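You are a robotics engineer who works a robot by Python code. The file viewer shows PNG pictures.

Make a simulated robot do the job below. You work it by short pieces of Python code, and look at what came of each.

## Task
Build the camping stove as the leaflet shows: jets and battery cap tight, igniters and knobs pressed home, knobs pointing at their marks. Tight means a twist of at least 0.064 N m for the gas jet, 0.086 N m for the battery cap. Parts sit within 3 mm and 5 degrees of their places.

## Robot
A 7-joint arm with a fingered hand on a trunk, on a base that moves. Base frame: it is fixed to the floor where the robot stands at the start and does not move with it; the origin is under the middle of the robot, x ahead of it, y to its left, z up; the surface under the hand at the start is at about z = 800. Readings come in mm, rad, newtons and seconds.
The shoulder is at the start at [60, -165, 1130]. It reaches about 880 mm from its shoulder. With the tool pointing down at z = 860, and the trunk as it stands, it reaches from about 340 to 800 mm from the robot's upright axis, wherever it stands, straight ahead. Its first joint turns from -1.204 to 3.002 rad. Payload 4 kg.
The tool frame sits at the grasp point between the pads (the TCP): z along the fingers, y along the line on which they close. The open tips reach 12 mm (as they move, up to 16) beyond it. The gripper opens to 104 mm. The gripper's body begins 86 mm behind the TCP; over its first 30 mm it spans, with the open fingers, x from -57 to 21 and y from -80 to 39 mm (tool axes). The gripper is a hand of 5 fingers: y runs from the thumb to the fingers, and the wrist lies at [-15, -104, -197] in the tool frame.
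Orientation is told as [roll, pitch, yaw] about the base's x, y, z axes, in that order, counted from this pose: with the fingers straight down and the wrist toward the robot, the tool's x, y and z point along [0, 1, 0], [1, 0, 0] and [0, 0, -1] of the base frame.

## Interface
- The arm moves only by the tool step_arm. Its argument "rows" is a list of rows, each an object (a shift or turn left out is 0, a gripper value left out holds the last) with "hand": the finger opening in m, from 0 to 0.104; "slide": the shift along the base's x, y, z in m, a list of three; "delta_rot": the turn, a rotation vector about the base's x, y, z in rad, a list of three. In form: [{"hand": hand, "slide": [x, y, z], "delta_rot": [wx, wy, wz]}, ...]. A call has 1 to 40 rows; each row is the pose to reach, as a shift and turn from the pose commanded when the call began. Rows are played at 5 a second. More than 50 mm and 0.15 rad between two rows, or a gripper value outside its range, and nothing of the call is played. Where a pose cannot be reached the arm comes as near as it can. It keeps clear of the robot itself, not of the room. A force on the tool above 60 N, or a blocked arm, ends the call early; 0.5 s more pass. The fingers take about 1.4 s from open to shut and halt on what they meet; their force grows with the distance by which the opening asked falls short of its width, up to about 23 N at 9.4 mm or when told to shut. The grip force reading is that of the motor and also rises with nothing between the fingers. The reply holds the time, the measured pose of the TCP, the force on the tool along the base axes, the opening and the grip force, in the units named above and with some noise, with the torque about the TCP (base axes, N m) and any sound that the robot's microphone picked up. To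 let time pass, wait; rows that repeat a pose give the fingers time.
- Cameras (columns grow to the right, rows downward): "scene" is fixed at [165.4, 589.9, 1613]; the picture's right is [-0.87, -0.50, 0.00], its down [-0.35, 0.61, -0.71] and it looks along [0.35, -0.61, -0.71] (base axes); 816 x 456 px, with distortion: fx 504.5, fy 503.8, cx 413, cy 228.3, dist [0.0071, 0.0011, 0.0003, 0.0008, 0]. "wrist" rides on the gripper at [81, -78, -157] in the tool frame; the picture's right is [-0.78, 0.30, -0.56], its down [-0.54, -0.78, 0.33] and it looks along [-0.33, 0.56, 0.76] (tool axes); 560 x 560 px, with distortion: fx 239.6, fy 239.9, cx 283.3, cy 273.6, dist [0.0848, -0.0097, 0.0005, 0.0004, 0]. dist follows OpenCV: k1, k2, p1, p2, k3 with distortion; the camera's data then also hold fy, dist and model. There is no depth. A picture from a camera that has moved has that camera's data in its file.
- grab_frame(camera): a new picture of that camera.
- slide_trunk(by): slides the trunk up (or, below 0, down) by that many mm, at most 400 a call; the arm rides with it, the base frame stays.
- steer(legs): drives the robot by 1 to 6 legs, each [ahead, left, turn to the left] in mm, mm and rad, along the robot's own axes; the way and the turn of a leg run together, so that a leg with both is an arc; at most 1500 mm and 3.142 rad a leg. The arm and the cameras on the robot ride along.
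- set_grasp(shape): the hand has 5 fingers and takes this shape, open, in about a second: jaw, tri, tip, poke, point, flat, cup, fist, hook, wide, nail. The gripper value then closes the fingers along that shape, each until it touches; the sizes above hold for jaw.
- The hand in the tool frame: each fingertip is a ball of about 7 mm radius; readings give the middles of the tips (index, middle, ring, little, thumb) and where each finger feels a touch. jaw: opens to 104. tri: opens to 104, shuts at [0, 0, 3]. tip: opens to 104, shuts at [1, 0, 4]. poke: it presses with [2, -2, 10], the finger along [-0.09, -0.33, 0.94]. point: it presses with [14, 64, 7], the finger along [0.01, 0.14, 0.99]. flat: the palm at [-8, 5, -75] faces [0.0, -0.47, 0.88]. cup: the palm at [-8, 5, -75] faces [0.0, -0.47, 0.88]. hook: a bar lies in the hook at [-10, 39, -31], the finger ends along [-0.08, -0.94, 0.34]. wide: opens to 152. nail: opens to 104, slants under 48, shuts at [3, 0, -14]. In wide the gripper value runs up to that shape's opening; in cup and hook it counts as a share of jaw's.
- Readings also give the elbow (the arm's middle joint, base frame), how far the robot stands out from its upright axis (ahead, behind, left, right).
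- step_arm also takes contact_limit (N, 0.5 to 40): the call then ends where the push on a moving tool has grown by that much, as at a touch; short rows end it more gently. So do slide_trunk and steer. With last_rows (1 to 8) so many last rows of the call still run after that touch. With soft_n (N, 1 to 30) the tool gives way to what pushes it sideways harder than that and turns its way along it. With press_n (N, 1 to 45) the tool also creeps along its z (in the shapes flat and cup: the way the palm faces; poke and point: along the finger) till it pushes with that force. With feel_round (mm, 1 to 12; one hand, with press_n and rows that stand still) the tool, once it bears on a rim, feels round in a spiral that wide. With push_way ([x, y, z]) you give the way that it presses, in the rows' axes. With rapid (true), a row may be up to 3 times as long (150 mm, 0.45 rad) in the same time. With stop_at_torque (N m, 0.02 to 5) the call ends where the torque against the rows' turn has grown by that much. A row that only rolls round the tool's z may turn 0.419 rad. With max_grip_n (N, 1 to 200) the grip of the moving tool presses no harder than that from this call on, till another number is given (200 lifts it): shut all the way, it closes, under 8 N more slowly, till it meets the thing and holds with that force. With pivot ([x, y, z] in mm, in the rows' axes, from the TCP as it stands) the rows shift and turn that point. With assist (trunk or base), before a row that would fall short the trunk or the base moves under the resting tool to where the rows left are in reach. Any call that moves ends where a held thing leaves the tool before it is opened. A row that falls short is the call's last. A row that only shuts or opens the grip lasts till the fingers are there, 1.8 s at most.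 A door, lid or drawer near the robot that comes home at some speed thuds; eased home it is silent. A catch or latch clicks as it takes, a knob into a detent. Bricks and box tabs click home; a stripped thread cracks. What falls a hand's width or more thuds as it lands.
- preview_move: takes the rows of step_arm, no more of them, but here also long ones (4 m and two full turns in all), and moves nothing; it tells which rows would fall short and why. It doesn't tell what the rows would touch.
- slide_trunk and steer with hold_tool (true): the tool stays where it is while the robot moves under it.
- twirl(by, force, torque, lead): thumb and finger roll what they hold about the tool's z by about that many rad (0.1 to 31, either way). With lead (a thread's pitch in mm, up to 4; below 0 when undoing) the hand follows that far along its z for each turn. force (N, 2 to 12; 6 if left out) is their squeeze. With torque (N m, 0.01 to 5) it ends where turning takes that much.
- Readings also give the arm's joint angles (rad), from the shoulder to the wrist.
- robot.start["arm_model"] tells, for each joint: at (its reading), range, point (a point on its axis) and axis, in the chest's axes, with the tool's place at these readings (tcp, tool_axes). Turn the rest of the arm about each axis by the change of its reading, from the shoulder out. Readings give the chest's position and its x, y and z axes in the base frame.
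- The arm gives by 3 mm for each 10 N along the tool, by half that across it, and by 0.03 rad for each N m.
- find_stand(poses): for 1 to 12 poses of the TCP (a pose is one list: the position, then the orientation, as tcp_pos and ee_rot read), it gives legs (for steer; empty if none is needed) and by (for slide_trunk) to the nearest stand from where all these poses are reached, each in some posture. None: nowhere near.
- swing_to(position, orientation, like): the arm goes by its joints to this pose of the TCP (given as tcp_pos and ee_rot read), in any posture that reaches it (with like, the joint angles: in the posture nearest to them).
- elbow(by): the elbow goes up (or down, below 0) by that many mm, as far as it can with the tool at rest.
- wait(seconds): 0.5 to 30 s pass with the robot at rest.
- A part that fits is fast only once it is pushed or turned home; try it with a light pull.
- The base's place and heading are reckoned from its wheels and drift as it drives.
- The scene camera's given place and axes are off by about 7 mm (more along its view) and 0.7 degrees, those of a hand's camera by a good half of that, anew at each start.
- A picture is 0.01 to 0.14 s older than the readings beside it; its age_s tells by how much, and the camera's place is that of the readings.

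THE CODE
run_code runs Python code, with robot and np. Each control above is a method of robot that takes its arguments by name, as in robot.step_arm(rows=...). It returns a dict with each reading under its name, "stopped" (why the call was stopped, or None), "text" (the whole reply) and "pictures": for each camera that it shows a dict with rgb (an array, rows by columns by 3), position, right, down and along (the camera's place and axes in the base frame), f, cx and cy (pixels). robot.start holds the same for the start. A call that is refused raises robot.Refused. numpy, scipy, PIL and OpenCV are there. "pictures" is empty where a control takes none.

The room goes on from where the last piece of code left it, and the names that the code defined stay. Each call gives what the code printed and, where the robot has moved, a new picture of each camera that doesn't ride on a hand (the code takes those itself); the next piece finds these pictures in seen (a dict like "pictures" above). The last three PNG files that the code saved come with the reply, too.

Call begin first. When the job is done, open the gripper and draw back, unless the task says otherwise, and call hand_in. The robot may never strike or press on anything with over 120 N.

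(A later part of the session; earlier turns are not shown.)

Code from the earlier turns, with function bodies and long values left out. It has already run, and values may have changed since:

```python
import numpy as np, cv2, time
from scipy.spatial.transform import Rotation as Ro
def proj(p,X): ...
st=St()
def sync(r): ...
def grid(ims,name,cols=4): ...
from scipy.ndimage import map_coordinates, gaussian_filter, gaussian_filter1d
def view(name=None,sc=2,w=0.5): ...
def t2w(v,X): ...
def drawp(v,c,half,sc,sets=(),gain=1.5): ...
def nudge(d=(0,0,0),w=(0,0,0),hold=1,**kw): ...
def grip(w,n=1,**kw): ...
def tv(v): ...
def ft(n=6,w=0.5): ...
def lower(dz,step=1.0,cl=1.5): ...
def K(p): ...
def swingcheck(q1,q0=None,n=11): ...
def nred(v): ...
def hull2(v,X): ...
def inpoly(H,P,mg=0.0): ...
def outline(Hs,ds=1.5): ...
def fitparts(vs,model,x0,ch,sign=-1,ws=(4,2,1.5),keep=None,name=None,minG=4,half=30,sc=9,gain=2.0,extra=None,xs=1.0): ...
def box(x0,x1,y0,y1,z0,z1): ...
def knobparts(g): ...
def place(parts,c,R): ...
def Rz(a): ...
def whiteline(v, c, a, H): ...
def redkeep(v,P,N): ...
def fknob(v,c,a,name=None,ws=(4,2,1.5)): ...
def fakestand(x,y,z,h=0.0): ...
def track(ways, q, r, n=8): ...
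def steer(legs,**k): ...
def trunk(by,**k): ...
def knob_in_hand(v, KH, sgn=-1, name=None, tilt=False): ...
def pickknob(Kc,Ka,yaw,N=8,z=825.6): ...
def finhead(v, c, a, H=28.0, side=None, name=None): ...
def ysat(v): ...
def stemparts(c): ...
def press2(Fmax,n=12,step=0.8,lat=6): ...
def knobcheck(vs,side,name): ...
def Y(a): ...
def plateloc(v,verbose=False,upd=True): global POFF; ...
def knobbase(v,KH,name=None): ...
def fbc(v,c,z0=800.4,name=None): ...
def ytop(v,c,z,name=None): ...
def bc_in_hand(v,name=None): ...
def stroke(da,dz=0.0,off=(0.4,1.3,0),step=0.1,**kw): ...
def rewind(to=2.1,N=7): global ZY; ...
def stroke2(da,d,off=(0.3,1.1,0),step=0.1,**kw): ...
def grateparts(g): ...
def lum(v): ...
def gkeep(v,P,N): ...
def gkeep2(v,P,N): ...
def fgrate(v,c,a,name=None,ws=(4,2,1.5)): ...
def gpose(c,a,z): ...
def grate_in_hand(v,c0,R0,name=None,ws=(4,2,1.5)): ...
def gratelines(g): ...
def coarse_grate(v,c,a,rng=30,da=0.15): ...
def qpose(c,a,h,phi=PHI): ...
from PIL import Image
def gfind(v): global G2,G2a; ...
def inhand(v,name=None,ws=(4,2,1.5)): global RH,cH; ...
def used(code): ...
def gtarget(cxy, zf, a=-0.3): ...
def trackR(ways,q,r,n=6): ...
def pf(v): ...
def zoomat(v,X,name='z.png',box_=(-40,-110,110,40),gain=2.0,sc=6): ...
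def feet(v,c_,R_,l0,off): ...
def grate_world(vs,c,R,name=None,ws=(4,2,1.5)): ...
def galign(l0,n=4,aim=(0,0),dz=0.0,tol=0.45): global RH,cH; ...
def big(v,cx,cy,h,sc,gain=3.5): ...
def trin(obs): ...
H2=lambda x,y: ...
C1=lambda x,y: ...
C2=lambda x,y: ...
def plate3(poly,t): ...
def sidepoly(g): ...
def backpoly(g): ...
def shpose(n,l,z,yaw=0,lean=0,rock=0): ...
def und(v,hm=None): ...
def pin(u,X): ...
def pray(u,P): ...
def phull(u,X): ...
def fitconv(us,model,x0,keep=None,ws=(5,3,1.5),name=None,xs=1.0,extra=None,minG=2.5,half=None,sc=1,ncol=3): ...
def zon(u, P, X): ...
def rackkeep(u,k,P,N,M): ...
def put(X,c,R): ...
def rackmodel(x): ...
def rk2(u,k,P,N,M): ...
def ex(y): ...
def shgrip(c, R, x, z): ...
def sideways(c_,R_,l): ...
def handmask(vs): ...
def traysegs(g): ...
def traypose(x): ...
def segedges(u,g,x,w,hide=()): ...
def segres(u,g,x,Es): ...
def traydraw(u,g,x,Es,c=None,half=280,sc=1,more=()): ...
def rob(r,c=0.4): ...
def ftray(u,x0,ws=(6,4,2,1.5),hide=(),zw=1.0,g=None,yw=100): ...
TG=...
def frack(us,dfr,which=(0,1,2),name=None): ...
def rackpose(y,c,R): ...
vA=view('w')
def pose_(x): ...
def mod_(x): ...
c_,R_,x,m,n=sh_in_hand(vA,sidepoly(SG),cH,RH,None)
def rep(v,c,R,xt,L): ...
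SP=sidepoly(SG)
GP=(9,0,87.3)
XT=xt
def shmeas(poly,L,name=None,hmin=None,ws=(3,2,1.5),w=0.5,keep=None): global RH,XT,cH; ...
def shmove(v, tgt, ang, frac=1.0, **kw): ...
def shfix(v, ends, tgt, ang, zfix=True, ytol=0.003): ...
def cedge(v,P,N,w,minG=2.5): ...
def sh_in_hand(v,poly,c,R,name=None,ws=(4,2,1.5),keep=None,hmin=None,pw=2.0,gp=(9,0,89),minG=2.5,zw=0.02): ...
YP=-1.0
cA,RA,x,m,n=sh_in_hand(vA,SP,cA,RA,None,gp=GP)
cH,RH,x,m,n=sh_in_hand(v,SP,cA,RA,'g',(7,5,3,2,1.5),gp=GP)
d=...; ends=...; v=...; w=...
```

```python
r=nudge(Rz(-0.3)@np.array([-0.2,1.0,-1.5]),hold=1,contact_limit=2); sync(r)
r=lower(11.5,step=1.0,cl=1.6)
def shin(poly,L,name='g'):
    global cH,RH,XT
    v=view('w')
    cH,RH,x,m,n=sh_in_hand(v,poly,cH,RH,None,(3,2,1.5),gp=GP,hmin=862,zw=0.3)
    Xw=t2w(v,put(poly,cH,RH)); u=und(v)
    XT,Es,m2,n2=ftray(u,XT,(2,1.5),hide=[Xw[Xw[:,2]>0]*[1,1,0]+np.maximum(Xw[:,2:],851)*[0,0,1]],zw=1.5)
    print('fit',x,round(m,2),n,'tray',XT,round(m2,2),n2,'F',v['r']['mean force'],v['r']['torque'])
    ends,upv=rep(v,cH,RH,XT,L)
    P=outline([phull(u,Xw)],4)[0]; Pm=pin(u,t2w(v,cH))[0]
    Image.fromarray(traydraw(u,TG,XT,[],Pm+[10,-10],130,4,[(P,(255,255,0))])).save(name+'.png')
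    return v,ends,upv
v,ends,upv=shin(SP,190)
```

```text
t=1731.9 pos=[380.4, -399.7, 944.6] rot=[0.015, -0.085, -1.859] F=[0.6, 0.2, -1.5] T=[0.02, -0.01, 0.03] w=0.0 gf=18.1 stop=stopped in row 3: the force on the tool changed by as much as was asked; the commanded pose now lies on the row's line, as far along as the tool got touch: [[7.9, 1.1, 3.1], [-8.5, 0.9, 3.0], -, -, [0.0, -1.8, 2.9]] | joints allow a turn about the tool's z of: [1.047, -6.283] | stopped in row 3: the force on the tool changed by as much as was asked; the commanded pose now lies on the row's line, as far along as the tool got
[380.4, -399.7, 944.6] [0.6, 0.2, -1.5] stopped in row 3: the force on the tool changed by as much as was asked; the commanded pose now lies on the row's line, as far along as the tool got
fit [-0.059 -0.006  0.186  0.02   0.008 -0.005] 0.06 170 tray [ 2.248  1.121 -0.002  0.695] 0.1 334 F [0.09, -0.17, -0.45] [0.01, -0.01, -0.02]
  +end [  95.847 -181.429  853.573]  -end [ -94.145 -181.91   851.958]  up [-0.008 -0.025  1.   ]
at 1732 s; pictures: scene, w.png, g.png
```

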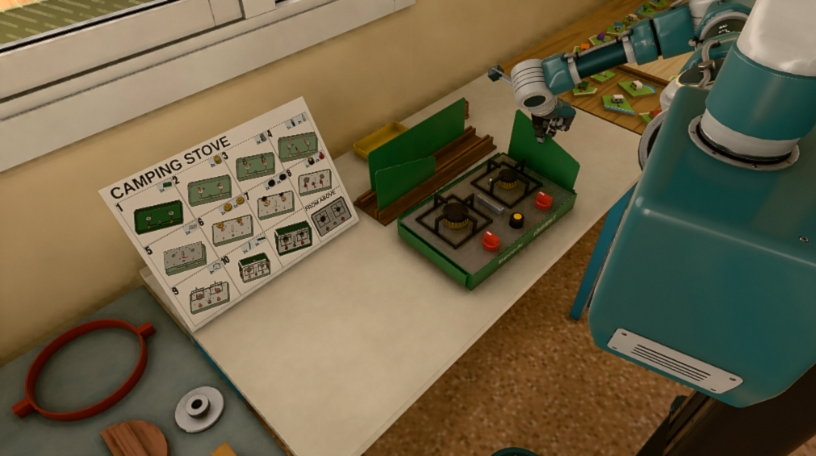

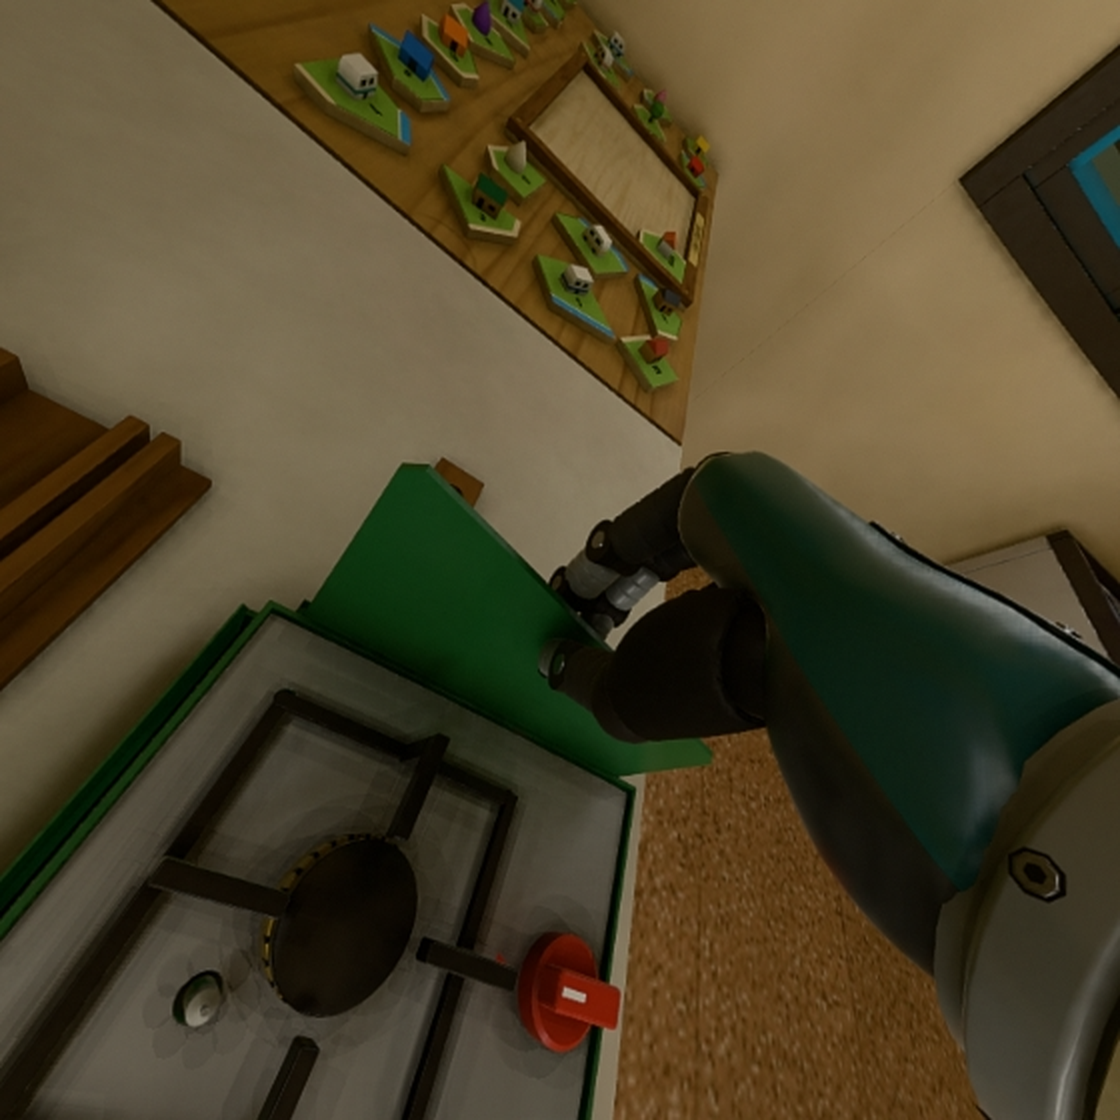

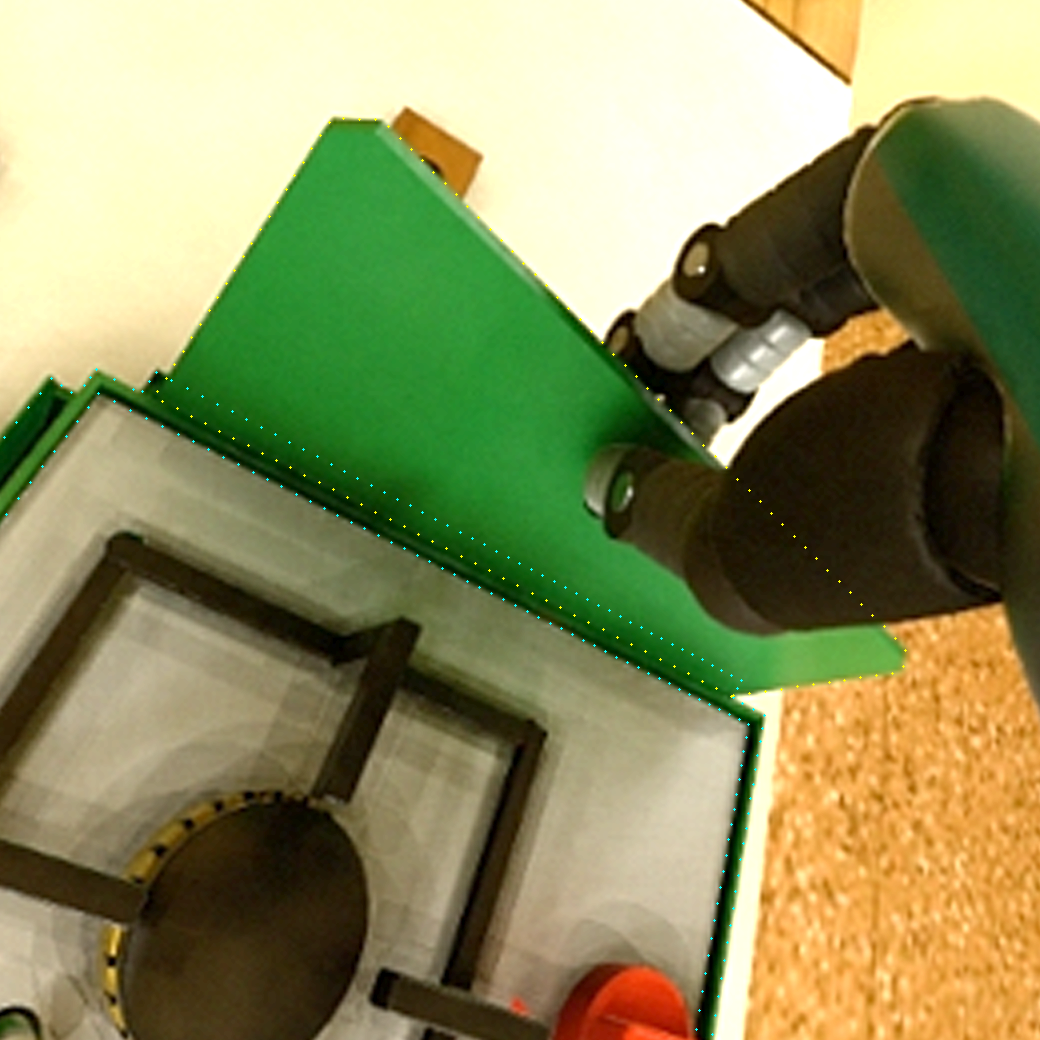

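```python
v,ends,upv=shmeas(SP,190,None,ws=(2.5,2,1.5))
F_,T_,_=ft(3); print(F_,T_)
def endzoom(v,L,name='z',h=20,sc=16,gain=3.5):
    u=und(v); ims=[]
    for s in(1,-1):
        P=proj(v,t2w(v,cH+RH@np.array([s*L/2,0,0])))[0]; ims.append(drawp(v,P,h,sc,[],gain))
    grid(ims,name,2)
endzoom(v,190)
```

```text
fit [-0.056  0.126  0.778  0.018 -0.014 -0.005] 0.13 227 tray [ 2.256  1.039 -0.002  0.707] 0.1 334 F [0.29, 0.05, -1.03]
  +end [  94.408 -179.929  851.469]  -end [ -95.585 -181.132  852.588]  up [ 0.006 -0.043  0.999]
[ 0.167 -0.167 -0.9  ] [-0.01  -0.007  0.02 ]
at 1734 s; pictures: scene, z.png
```

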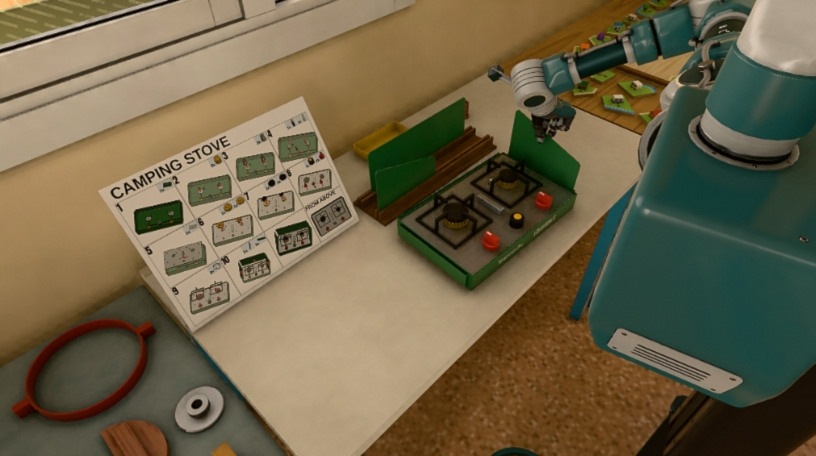

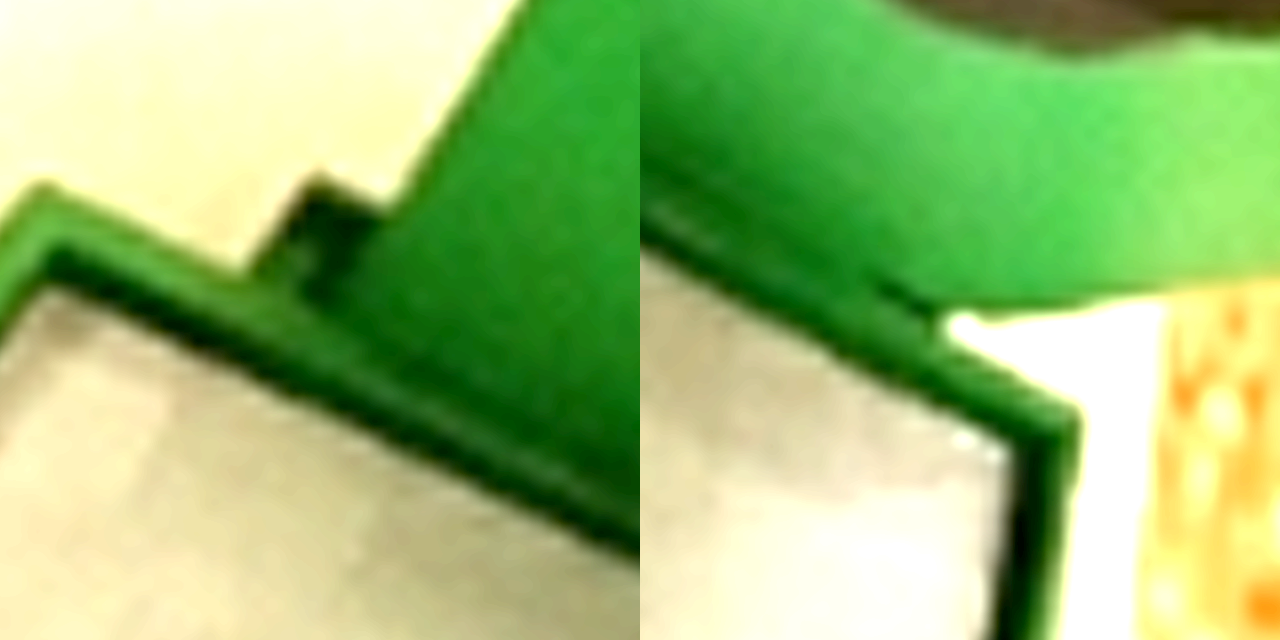

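```python
r=nudge(Rz(-0.3)@np.array([0,-1.8,0]),hold=2)
v,ends,upv=shmeas(SP,190,None,ws=(3,2,1.5)); endzoom(v,190)
```

```text
fit [-0.835 -0.569  2.076  0.     0.002 -0.006] 0.11 250 tray [ 2.335 -0.206 -0.002  0.594] 0.1 331 F [-0.16, 0.38, -0.76]
  +end [  93.625 -180.499  849.231]  -end [ -96.358 -182.922  850.079]  up [ 0.005 -0.042  0.999]
at 1736 s; pictures: scene, z.png
```

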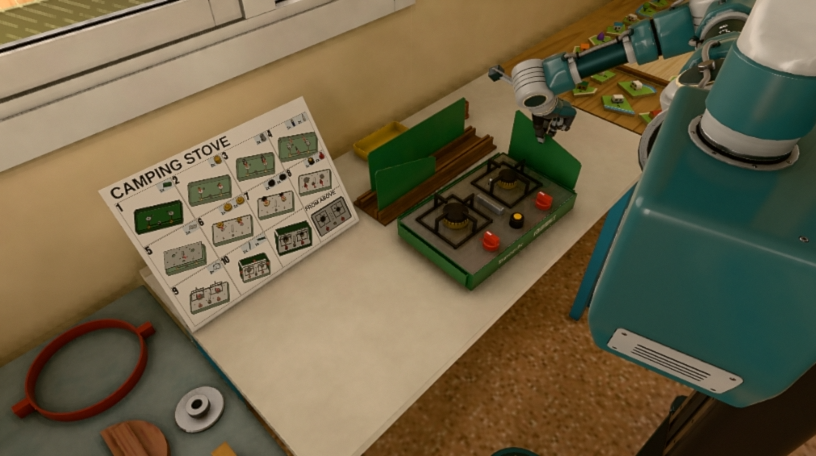

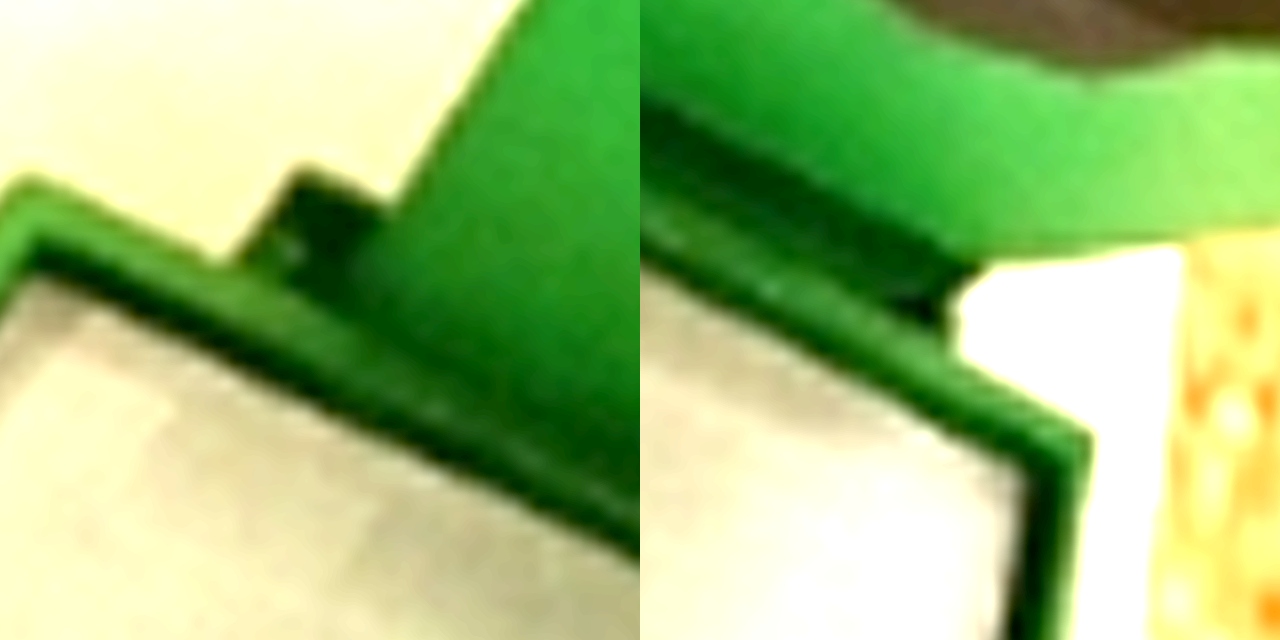

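```python
GT=np.array([-2.9,-0.9,3.7])
def sh_angles(v,poly,R,ws=(4,2.5,1.5),hmin=None,name=None,keep=None,gw=3.0):
    c=GT-R@np.array(GP); return sh_in_hand(v,poly,c,R,name,ws,gp=GP,hmin=hmin,zw=gw,pw=0,keep=keep)
cH,RH,x,m,n=sh_angles(v,SP,RH,name='g'); print(x,m,n,Ro.from_matrix(RH@np.diag([1,-1,-1.])).as_rotvec())
ends,upv=rep(v,cH,RH,XT,190)
```

```text
[-0.928 -0.29   0.148 -0.041  0.003 -0.013] 0.11081508724223949 219 [ 0.086 -0.016 -0.012]
  +end [  93.769 -182.956  851.924]  -end [ -96.169 -187.75   852.549]  up [ 0.003 -0.001  1.   ]
at 1736 s; pictures: g.png
```

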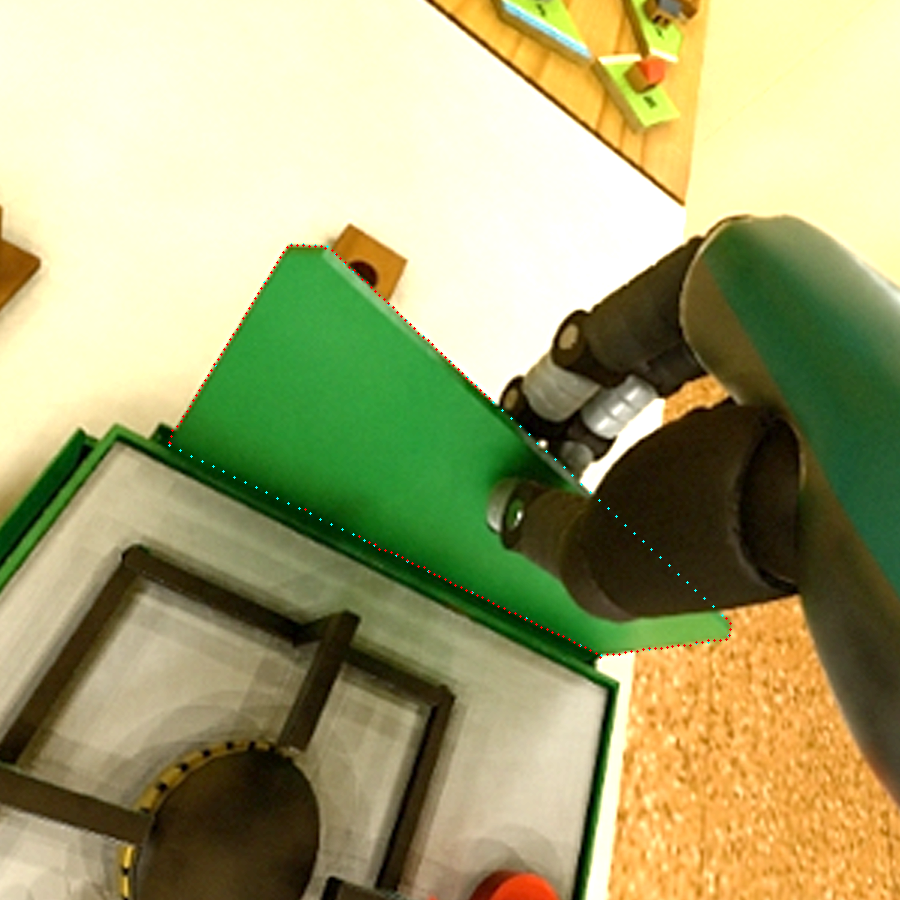

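```python
def shm2(poly,L,hmin=None,name=None,w=0.5,keep=None):
    global cH,RH,XT
    v=view(w=w)
    cH,RH,x,m,n=sh_angles(v,poly,RH,hmin=hmin,name=name,keep=keep)
    Xw=t2w(v,put(poly,cH,RH)); u=und(v); Xh=Xw.copy(); Xh[:,2]=np.maximum(Xh[:,2],851)
    XT,Es,m2,n2=ftray(u,XT,(3,2,1.5),hide=[Xh],zw=1.5)
    print('dx',x[:3],'rot',Ro.from_matrix(RH@np.diag([1,-1,-1.])).as_rotvec(),round(m,2),n,'tray',XT,round(m2,2),'F',v['r']['mean force'])
    ends,upv=rep(v,cH,RH,XT,L); return v,ends,upv
for i in range(3): v,ends,upv=shm2(SP,190,w=0.6); print(v['r']['fingertips'][0],v['r']['fingertips'][1],v['r']['fingertips'][4])
endzoom(v,190)
```

```text
dx [-0.957 -0.198  0.11 ] rot [ 0.092 -0.002 -0.032] 0.11 228 tray [ 2.375 -0.262 -0.002  0.646] 0.1 F [0.04, 0.23, -1.08]
  +end [  94.844 -180.677  853.182]  -end [ -94.953 -189.241  851.242]  up [-0.01  -0.007  1.   ]
[7.5, 5.1, 2.5] [-10.2, 6.6, 3.9] [-1.4, -6.8, 2.1]
dx [-0.957 -0.191  0.109] rot [ 0.093 -0.002 -0.032] 0.11 226 tray [ 2.327 -0.189 -0.002  0.664] 0.1 F [0.08, 0.13, -0.76]
  +end [  94.85  -180.602  853.159]  -end [ -94.948 -189.151  851.231]  up [-0.01  -0.008  1.   ]
[7.5, 5.1, 2.5] [-10.2, 6.6, 3.9] [-1.4, -6.8, 2.1]
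dx [-0.962 -0.2    0.109] rot [ 0.092 -0.002 -0.031] 0.1 225 tray [ 2.33  -0.174 -0.002  0.576] 0.1 F [0.15, -0.17, -1.12]
  +end [  94.84  -180.705  853.148]  -end [ -94.962 -189.177  851.217]  up [-0.01  -0.007  1.   ]
[7.5, 5.1, 2.5] [-10.2, 6.6, 3.9] [-1.4, -6.8, 2.1]
at 1737 s; pictures: scene, z.png
```

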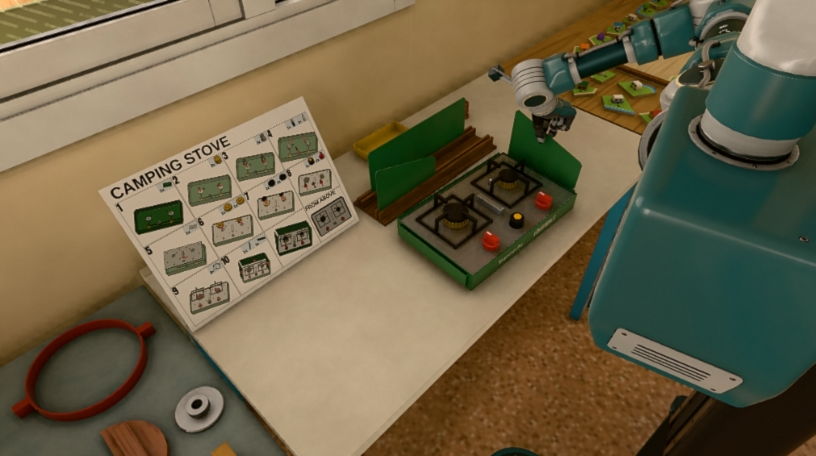

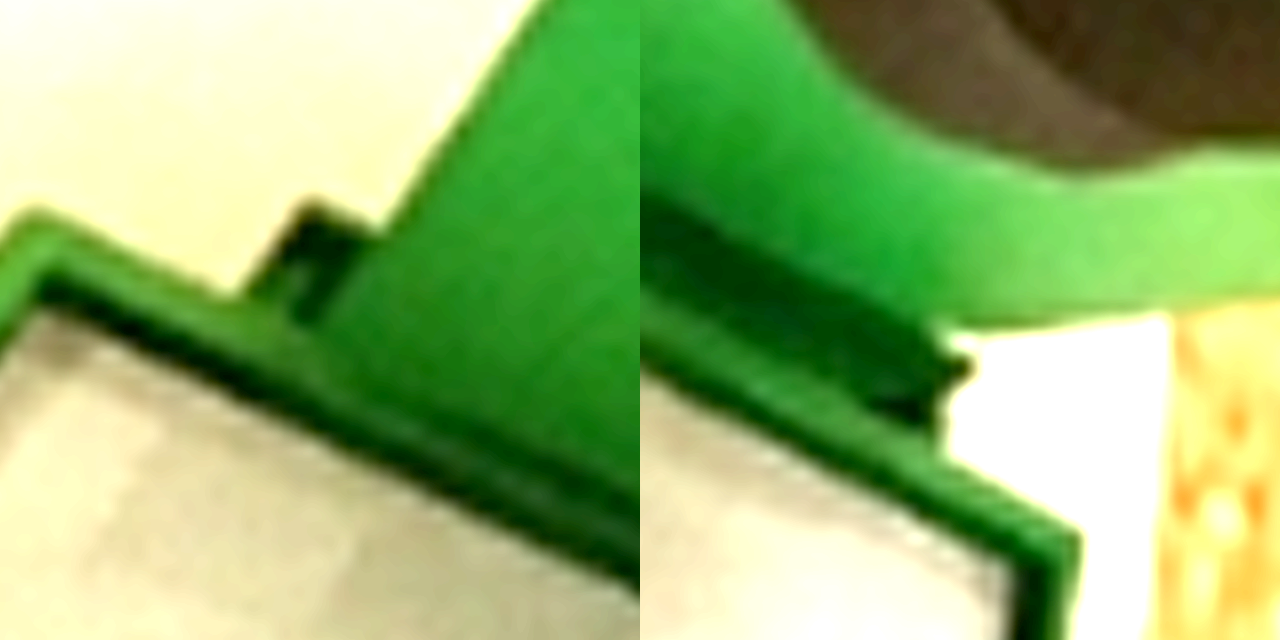

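```python
def shfix2(v,ends,pe,ang,rock,ytol=0.004):
    # put the + end at pe (tray coords); axis at angle ang, + end lower than the other by rock (rad)
    ct,Rt_=traypose(XT); ax=(ends[0]-ends[1]); ax/=np.linalg.norm(ax)
    ad=np.array([np.cos(ang)*np.cos(rock),np.sin(ang)*np.cos(rock),-np.sin(rock)])
    w=np.cross(ax,ad); w[np.abs(w)<ytol]=0
    w=Rt_@w; pm=Rt_@ends[0]+ct
    return Rt_@(np.array(pe,float)-ends[0])-(Ro.from_rotvec(w).as_matrix()-np.eye(3))@(pm-v['p']),w
r=nudge([0,0,3],hold=0)
v,ends,upv=shm2(SP,190)
for i in range(3):
    d,w=shfix2(v,ends,[94.8,-183.4,854],0,0.035); print('move',d,w)
    if np.abs(d[:2]).max()<0.7 and np.abs(w).max()<0.008 and i>0: break
    r=nudge(d,w,hold=2)
    v,ends,upv=shm2(SP,190)
endzoom(v,190)
```

```text
dx [-0.555 -0.225  0.127] rot [ 0.09  -0.001 -0.027] 0.16 248 tray [ 3.028  0.707 -0.002 -0.308] 0.1 F [0.13, 0.29, -1.14]
  +end [  95.312 -181.449  856.638]  -end [ -94.518 -189.154  854.357]  up [-0.012 -0.006  1.   ]
move [3.926 0.193 1.188] [ 0.014  0.045 -0.041]
dx [-0.533 -0.234  0.149] rot [ 0.088  0.001 -0.025] 0.12 245 tray [ 1.915  0.211 -0.002  0.724] 0.1 F [-0.09, -0.31, -1.09]
  +end [  96.22  -184.206  854.006]  -end [ -93.699 -182.774  859.339]  up [ 0.028 -0.002  1.   ]
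move [-0.669  0.425  0.545] [0.002 0.007 0.008]
at 1740 s; pictures: scene, z.png
```

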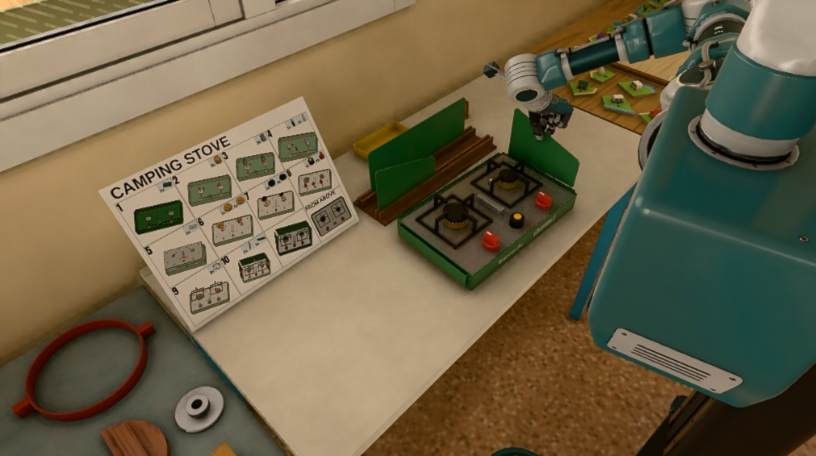

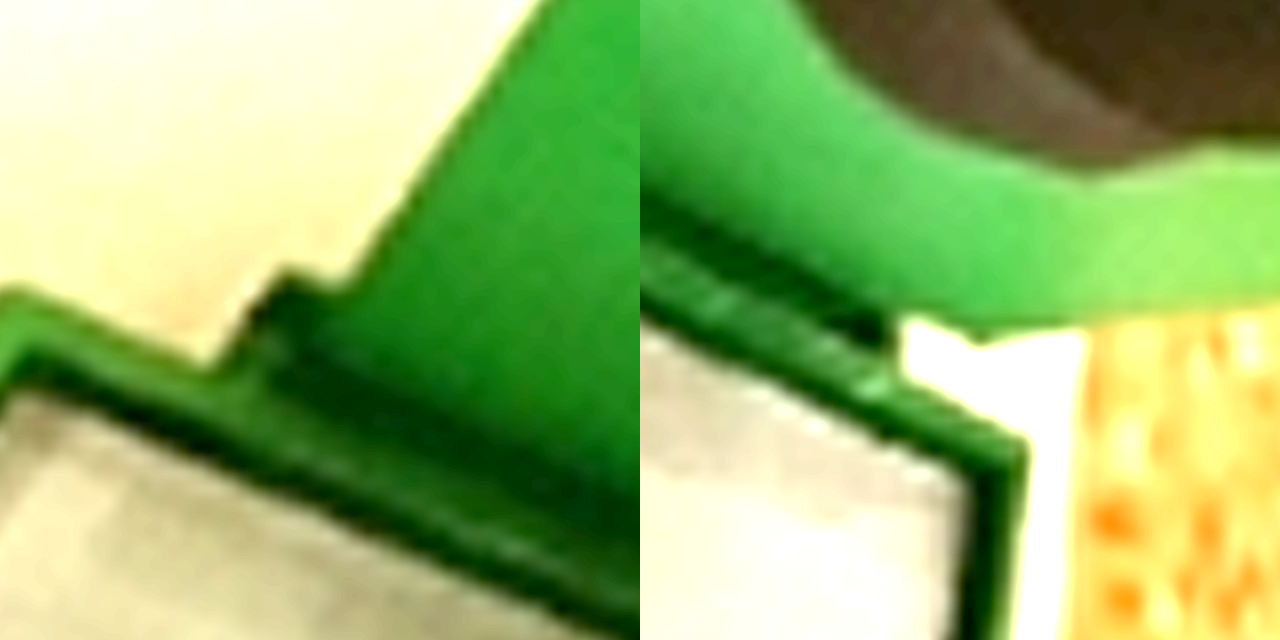

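```python
r=nudge(Rz(-0.3)@np.array([-1.8,0.5,-1.0]),hold=1)
v,ends,upv=shm2(SP,190)
e=np.array([94.6,-183.4])-ends[0][:2]; print(e)
if np.abs(e).max()>0.9:
    r=nudge(Rz(-0.3)@np.r_[e,0],hold=1); v,ends,upv=shm2(SP,190); e=np.array([94.6,-183.4])-ends[0][:2]
if np.abs(e).max()<1.2:
    sync(st.last); r=lower(8,step=1.3,cl=2.5)
    v,ends,upv=shm2(SP,190,hmin=858)
endzoom(v,190)
```

```text
dx [-0.529 -0.23   0.232] rot [ 0.077  0.001 -0.018] 0.17 230 tray [ 2.431  0.917 -0.001  0.586] 0.1 F [-0.18, -0.09, -1.18]
  +end [  94.098 -184.967  853.746]  -end [ -95.814 -182.266  858.883]  up [0.027 0.008 1.   ]
[0.502 1.567]
dx [-0.54  -0.103  0.081] rot [ 0.063  0.001 -0.014] 0.1 208 tray [ 2.331  0.701 -0.002  0.24 ] 0.1 F [0.13, -0.14, -0.89]
  +end [  94.57  -185.41   853.826]  -end [ -95.328 -181.836  858.896]  up [0.027 0.021 0.999]
at 1742 s; pictures: scene, z.png
```

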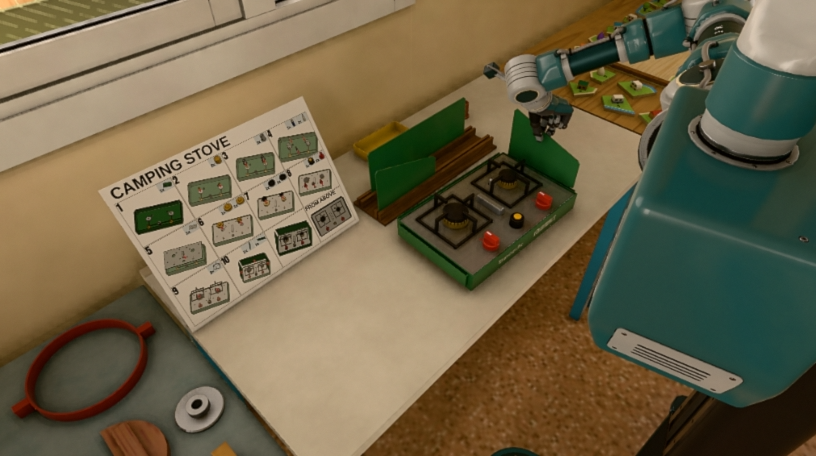

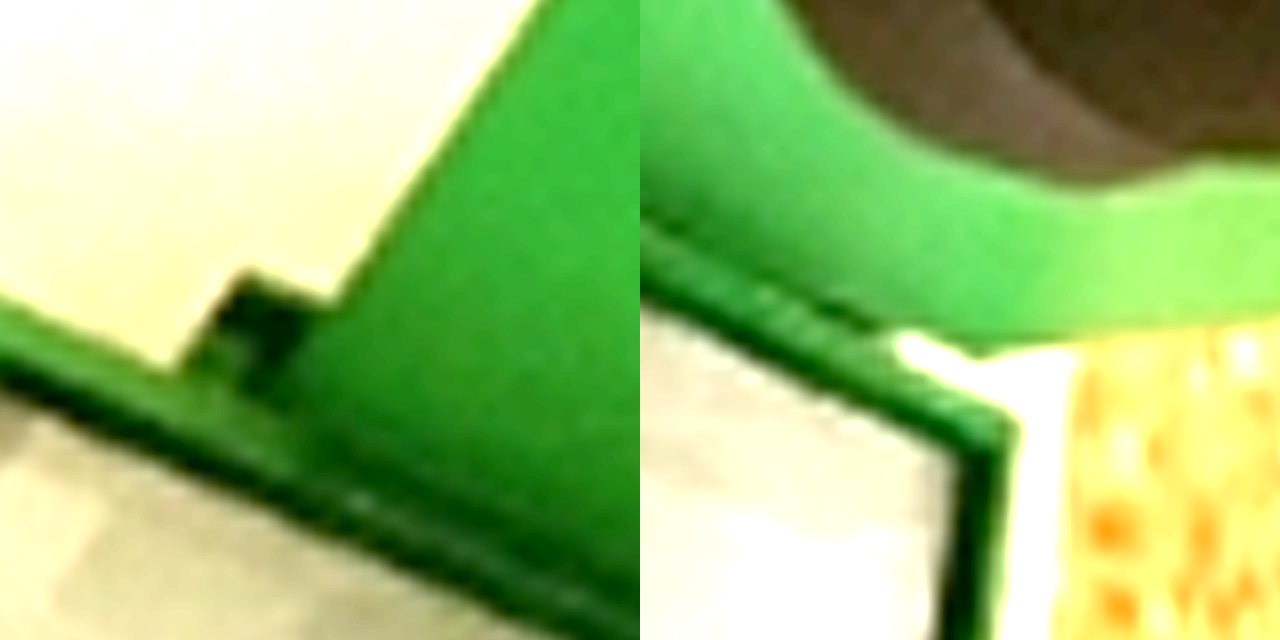

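```python
def nobot(u_,k,P,N,M):
    return N@u_['first']<0.9
def shm3(poly,L,name=None): return shm2(poly,L,hmin=856,name=name,keep=nobot)
v,ends,upv=shm3(SP,190,'g')
for i in range(3):
    d,w=shfix2(v,ends,[94.7,-183.4,853.5],0,0.028,0.008); e=np.array([94.7,-183.4])-ends[0][:2]; print('move',d,w)
    if np.abs(e).max()<0.8 and abs(ends[1][1]+183.4)<1.8: break
    r=nudge(d,w,hold=1)
    v,ends,upv=shm3(SP,190)
endzoom(v,190)
```

```text
dx [-0.515 -0.271  0.172] rot [ 0.092  0.001 -0.027] 0.12 170 tray [ 2.348  0.668 -0.002  0.247] 0.1 F [0.05, 0.31, -0.95]
  +end [  94.654 -181.525  853.706]  -end [ -95.276 -180.504  858.755]  up [ 0.027 -0.008  1.   ]
move [-0.514 -1.804 -0.206] [0. 0. 0.]
dx [-0.35  -0.178  0.127] rot [ 0.166  0.001 -0.021] 0.11 165 tray [ 1.995  0.818 -0.001  0.079] 0.1 F [-0.09, -0.33, -0.74]
  +end [  94.824 -177.895  854.037]  -end [ -95.099 -175.631  858.946]  up [ 0.025 -0.081  0.996]
move [-1.951 -6.161 -0.537] [0.    0.    0.012]
dx [ 0.934 -0.854  0.285] rot [0.07  0.002 0.027] 0.12 174 tray [ 2.71   0.657 -0.003  0.838] 0.11 F [0.06, -0.14, -1.26]
  +end [  95.425 -194.644  853.713]  -end [ -94.292 -185.324  858.272]  up [0.025 0.016 1.   ]
move [ 1.363  7.156 -0.213] [0.    0.    0.049]
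dx [ 1.262 -1.019  0.226] rot [ 0.051 -0.007  0.071] 0.17 175 tray [ 2.659  1.36  -0.001  0.759] 0.1 F [-0.14, 0.14, -1.01]
  +end [  94.512 -189.254  852.572]  -end [ -95.183 -180.406  858.69 ]  up [0.034 0.032 0.999]
at 1746 s; pictures: scene, g.png, z.png
```

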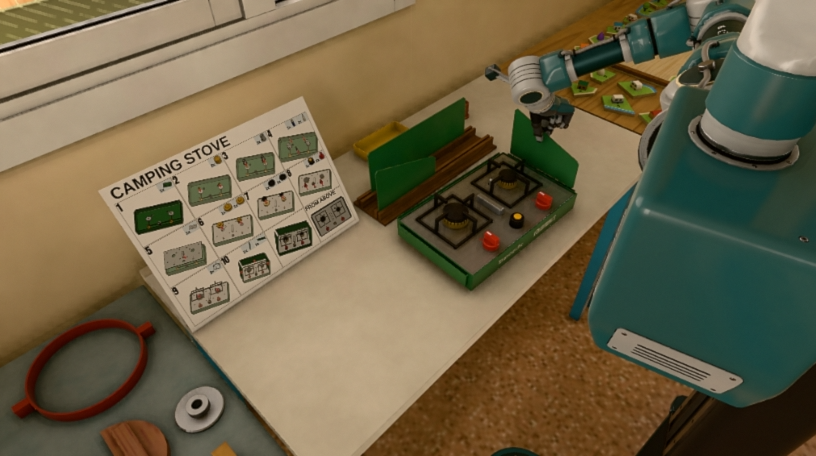

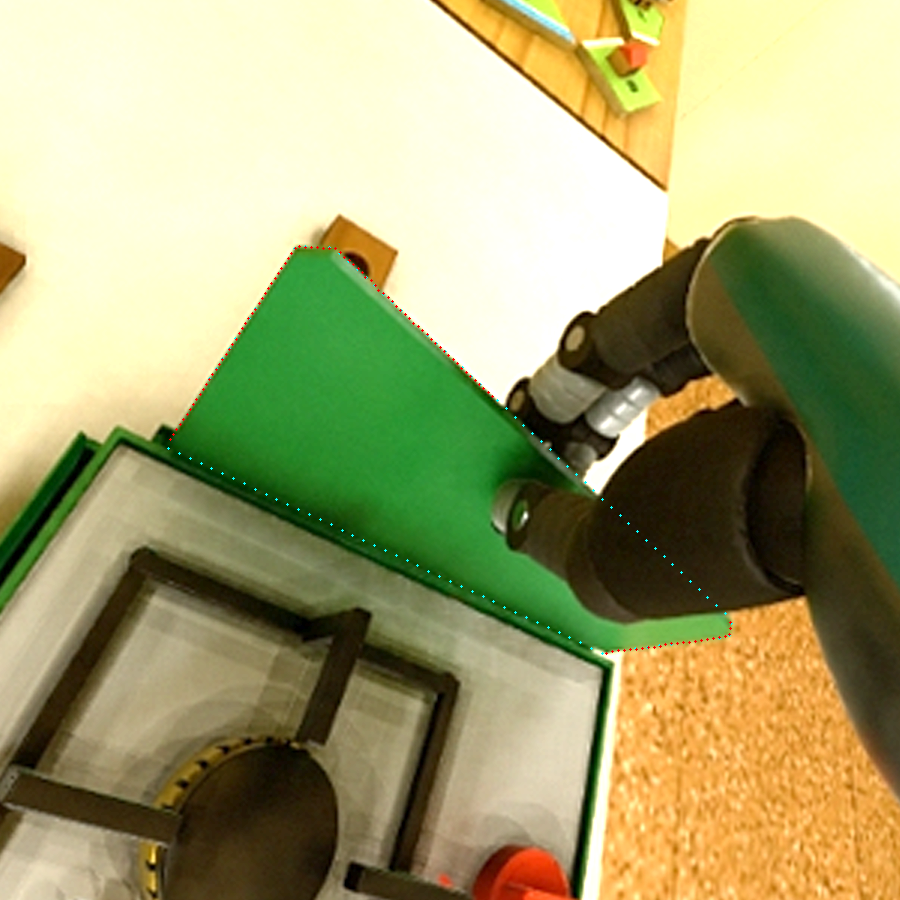

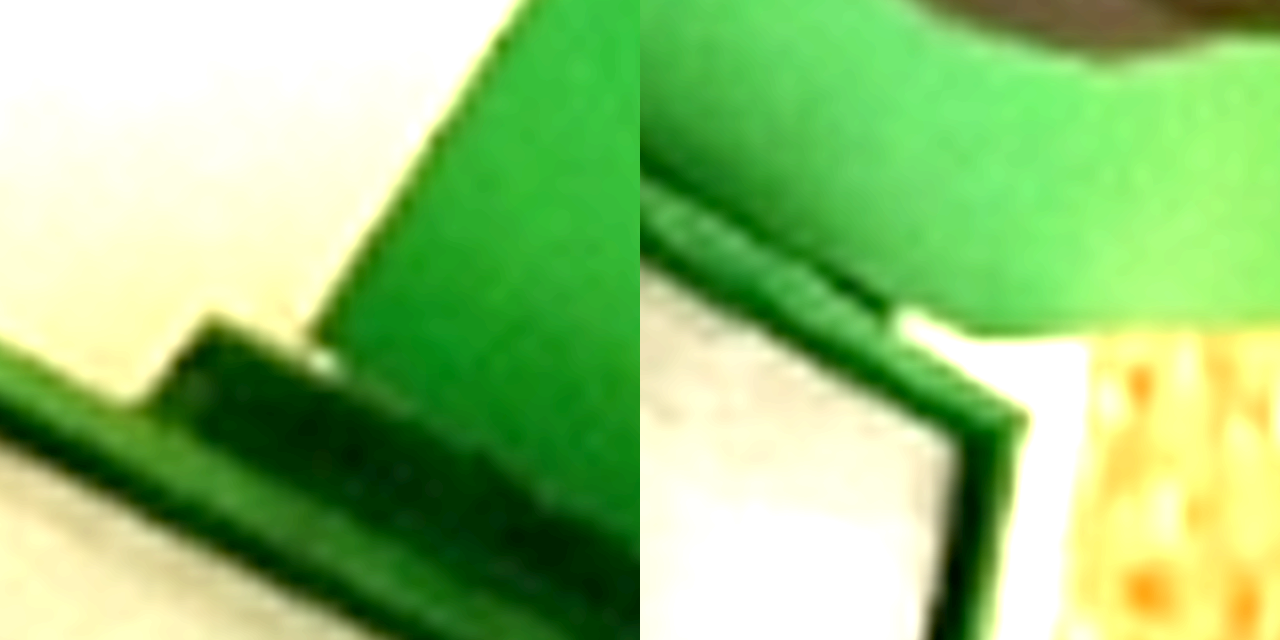

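```python
r=nudge([0,0,7],hold=1)
v,ends,upv=shm3(SP,190); print(v['r']['fingertips'][0],v['r']['fingertips'][1],v['r']['fingertips'][4],v['r']['gripper_force'])
r=grip(0,2,max_grip_n=200)
for i in range(4):
    v,ends,upv=shm3(SP,190); print(v['r']['fingertips'][0],v['r']['fingertips'][1],v['r']['fingertips'][4],v['r']['gripper_force'])
    if i<3: r=nudge([0,0,1.0*(-1)**i],hold=1)
```

```text
dx [ 1.248 -1.019  0.252] rot [ 0.054 -0.006  0.064] 0.12 177 tray [ 1.417  0.426 -0.001  0.593] 0.1 F [0.18, 0.12, -1.06]
  +end [  93.494 -188.757  860.262]  -end [ -96.261 -181.274  866.325]  up [0.033 0.031 0.999]
[7.7, 5.4, 3.2] [-5.5, 3.2, 2.7] [1.1, -8.3, 3.3] 18.1
t=1747.9 pos=[380.7, -399.7, 954.4] rot=[-0.03, -0.084, -1.844] F=[0.3, 0.7, 0.2] T=[-0.01, 0.0, -0.01] w=0.0 gf=23.0 stop=None mean force: [0.09, -0.16, -0.74] | touch: [[8.9, 1.4, 2.1], [-10.0, -0.7, 2.5], -, -, [-0.2, -3.2, 2.3]] | joints allow a turn about the tool's z of: [1.047, -1.571]
dx [ 0.875 -0.383  0.219] rot [0.051 0.003 0.048] 0.12 174 tray [ 1.392  0.423 -0.     0.548] 0.1 F [0.15, 0.09, -0.65]
  +end [  93.906 -188.101  860.959]  -end [ -95.99  -183.798  865.547]  up [0.025 0.033 0.999]
[8.6, 4.2, 2.5] [-10.2, 5.3, 2.8] [1.6, -7.4, 1.8] 22.4
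dx [ 0.869 -0.364  0.229] rot [0.051 0.004 0.047] 0.12 174 tray [ 2.099  1.054 -0.001  0.269] 0.1 F [0.14, 0.26, -0.97]
  +end [  94.55  -188.199  862.011]  -end [ -95.354 -183.977  866.359]  up [0.024 0.033 0.999]
[8.6, 4.2, 2.5] [-10.2, 5.3, 2.8] [1.6, -7.4, 1.8] 23.0
dx [ 0.647 -0.274  0.191] rot [ 0.059 -0.001  0.017] 0.12 172 tray [ 2.365  0.626 -0.001 -0.124] 0.1 F [0.14, -0.16, -1.0]
  +end [  93.682 -184.491  860.155]  -end [ -96.228 -185.931  865.835]  up [0.03  0.025 0.999]
[10.9, 4.6, 3.0] [-10.2, 5.3, 2.8] [0.4, -6.6, 1.8] 23.2
dx [ 0.643 -0.277  0.183] rot [ 0.06  -0.001  0.016] 0.12 172 tray [ 2.497  0.674 -0.001  0.045] 0.1 F [-0.27, -0.06, -1.28]
  +end [  94.323 -184.43   861.293]  -end [ -95.59  -186.034  866.819]  up [0.029 0.024 0.999]
[10.9, 4.6, 3.0] [-10.2, 5.3, 2.8] [0.4, -6.6, 1.8] 23.2
at 1752 s; pictures: scene
```

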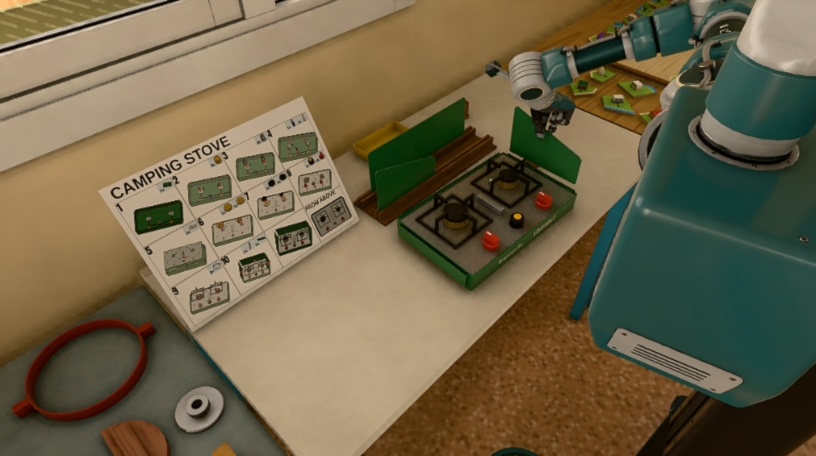

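```python
r=grip(0,2,max_grip_n=9)
for i in range(5):
    v,ends,upv=shm3(SP,190); print(v['r']['fingertips'][0],v['r']['fingertips'][1],v['r']['fingertips'][4],v['r']['gripper_force'])
    if i<4: r=nudge([0,0,-1.0],hold=1)
```

```text
t=1752.5 pos=[382.0, -400.0, 955.6] rot=[-0.03, -0.084, -1.844] F=[-0.9, 0.6, -1.5] T=[-0.02, -0.02, -0.01] w=0.0 gf=10.1 stop=None mean force: [-0.41, 0.01, -0.9] | touch: [[7.6, 0.5, 4.4], [-8.2, 0.7, 3.2], -, -, [-0.2, -1.7, 3.0]] | joints allow a turn about the tool's z of: [1.047, -1.571]
dx [ 0.125 -0.684  0.251] rot [ 0.082  0.014 -0.039] 0.1 169 tray [ 2.468  0.673 -0.     0.056] 0.1 F [0.33, 0.14, -1.19]
  +end [  94.627 -177.202  862.116]  -end [ -94.951 -189.42   865.391]  up [0.017 0.002 1.   ]
[8.6, 5.5, 4.0] [-9.1, 5.9, 4.3] [-1.4, -8.6, 2.8] 9.0
dx [ 0.05  -0.539  0.279] rot [ 0.079  0.021 -0.008] 0.08 172 tray [ 2.383  1.013 -0.002  0.251] 0.1 F [-0.48, 0.07, -1.22]
  +end [  95.408 -179.74   861.652]  -end [ -94.478 -186.13   863.29 ]  up [0.008 0.005 1.   ]
[9.4, 5.9, 2.9] [-10.3, 6.0, 4.0] [-1.4, -8.6, 2.8] 9.1
dx [ 0.124 -0.402  0.239] rot [ 0.077  0.01  -0.017] 0.1 171 tray [ 2.194  0.715 -0.002 -0.257] 0.1 F [-0.11, -0.02, -0.98]
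  +end [  95.01  -179.348  859.417]  -end [ -94.775 -187.445  863.409]  up [0.021 0.008 1.   ]
[9.4, 5.9, 2.9] [-9.0, 6.1, 4.2] [-1.4, -8.6, 2.8] 9.0
dx [ 0.134 -0.402  0.238] rot [ 0.077  0.01  -0.017] 0.1 171 tray [ 2.625  1.6   -0.001 -0.053] 0.1 F [-0.01, 0.12, -0.99]
  +end [  94.103 -179.751  858.22 ]  -end [ -95.689 -187.696  862.213]  up [0.021 0.007 1.   ]
[9.4, 5.9, 2.9] [-9.0, 6.1, 4.2] [-1.4, -8.6, 2.8] 9.2
dx [ 0.462 -0.381  0.25 ] rot [ 0.074  0.01  -0.007] 0.19 171 tray [ 2.673  1.072 -0.001 -0.307] 0.1 F [-0.12, -0.41, -1.14]
  +end [  94.381 -180.264  857.149]  -end [ -95.485 -186.334  860.925]  up [0.02  0.011 1.   ]
[9.4, 6.2, 4.4] [-8.1, 5.7, 3.3] [-0.5, -7.9, 2.9] 8.8
at 1757 s; pictures: scene
```

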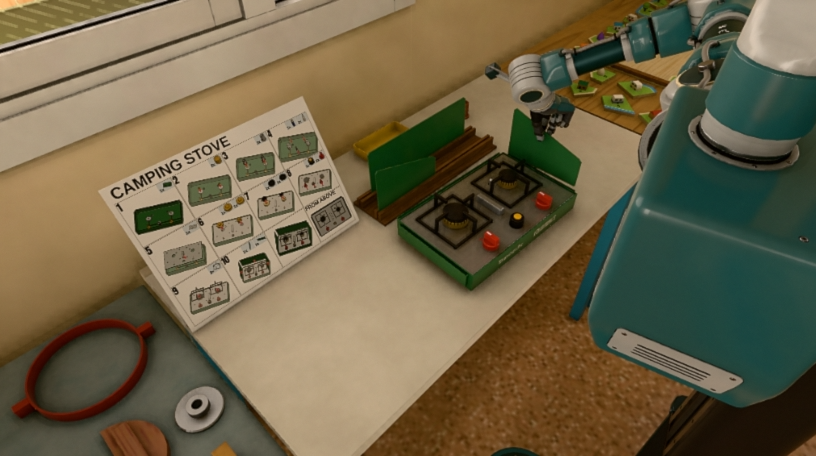

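```python
def align(poly,L,pe,ang,rock,lat,n=6,tol=(0.8,0.9,2.2)):
    # lat: index of the across-slot coordinate
    v,ends,upv=shm3(poly,L)
    for i in range(n):
        e=np.array(pe)-ends[0]; e2=pe[lat]-ends[1][lat]
        if abs(e[1-lat])<tol[0] and abs(e[lat])<tol[1] and abs(e2)<tol[2] and abs(e[2])<2.5: return v,ends,True
        d,w=shfix2(v,ends,pe,ang,rock,0.008); print('move',d,w)
        r=nudge(d,w,hold=1)
        v,ends,upv=shm3(poly,L)
    return v,ends,False
v,ends,ok=align(SP,190,[94.6,-183.5,853.5],0,0.035,1)
if ok:
    sync(st.last); r=lower(ends[0][2]-843.5,step=1.6,cl=2.5)
    v,ends,upv=shm3(SP,190,'g')
endzoom(v,190)
```

```text
dx [ 0.449 -0.391  0.231] rot [ 0.073  0.01  -0.007] 0.17 171 tray [ 2.686  0.969 -0.001 -0.354] 0.1 F [-0.07, -0.14, -1.14]
  +end [  94.34  -180.245  857.193]  -end [ -95.52  -186.428  861.016]  up [0.02  0.011 1.   ]
move [ 1.348 -1.071 -2.491] [ 0.004  0.014 -0.033]
dx [ 0.456 -0.361  0.252] rot [ 0.068  0.01  -0.005] 0.19 171 tray [ 2.666  1.049 -0.003 -0.199] 0.1 F [-0.26, 0.13, -0.71]
  +end [  95.214 -184.06   853.535]  -end [ -94.679 -184.878  859.852]  up [0.033 0.015 0.999]
[382.6, -401.1, 937.9] [-0.1, -0.2, -1.1] None
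dx [ 0.701 -0.349  0.22 ] rot [0.082 0.011 0.007] 0.16 168 tray [ 2.567  0.295 -0.001  0.494] 0.1 F [0.21, 0.13, -1.11]
  +end [  95.001 -184.051  843.65 ]  -end [ -94.901 -182.731  849.616]  up [0.031 0.001 1.   ]
at 1761 s; pictures: scene, g.png, z.png
```

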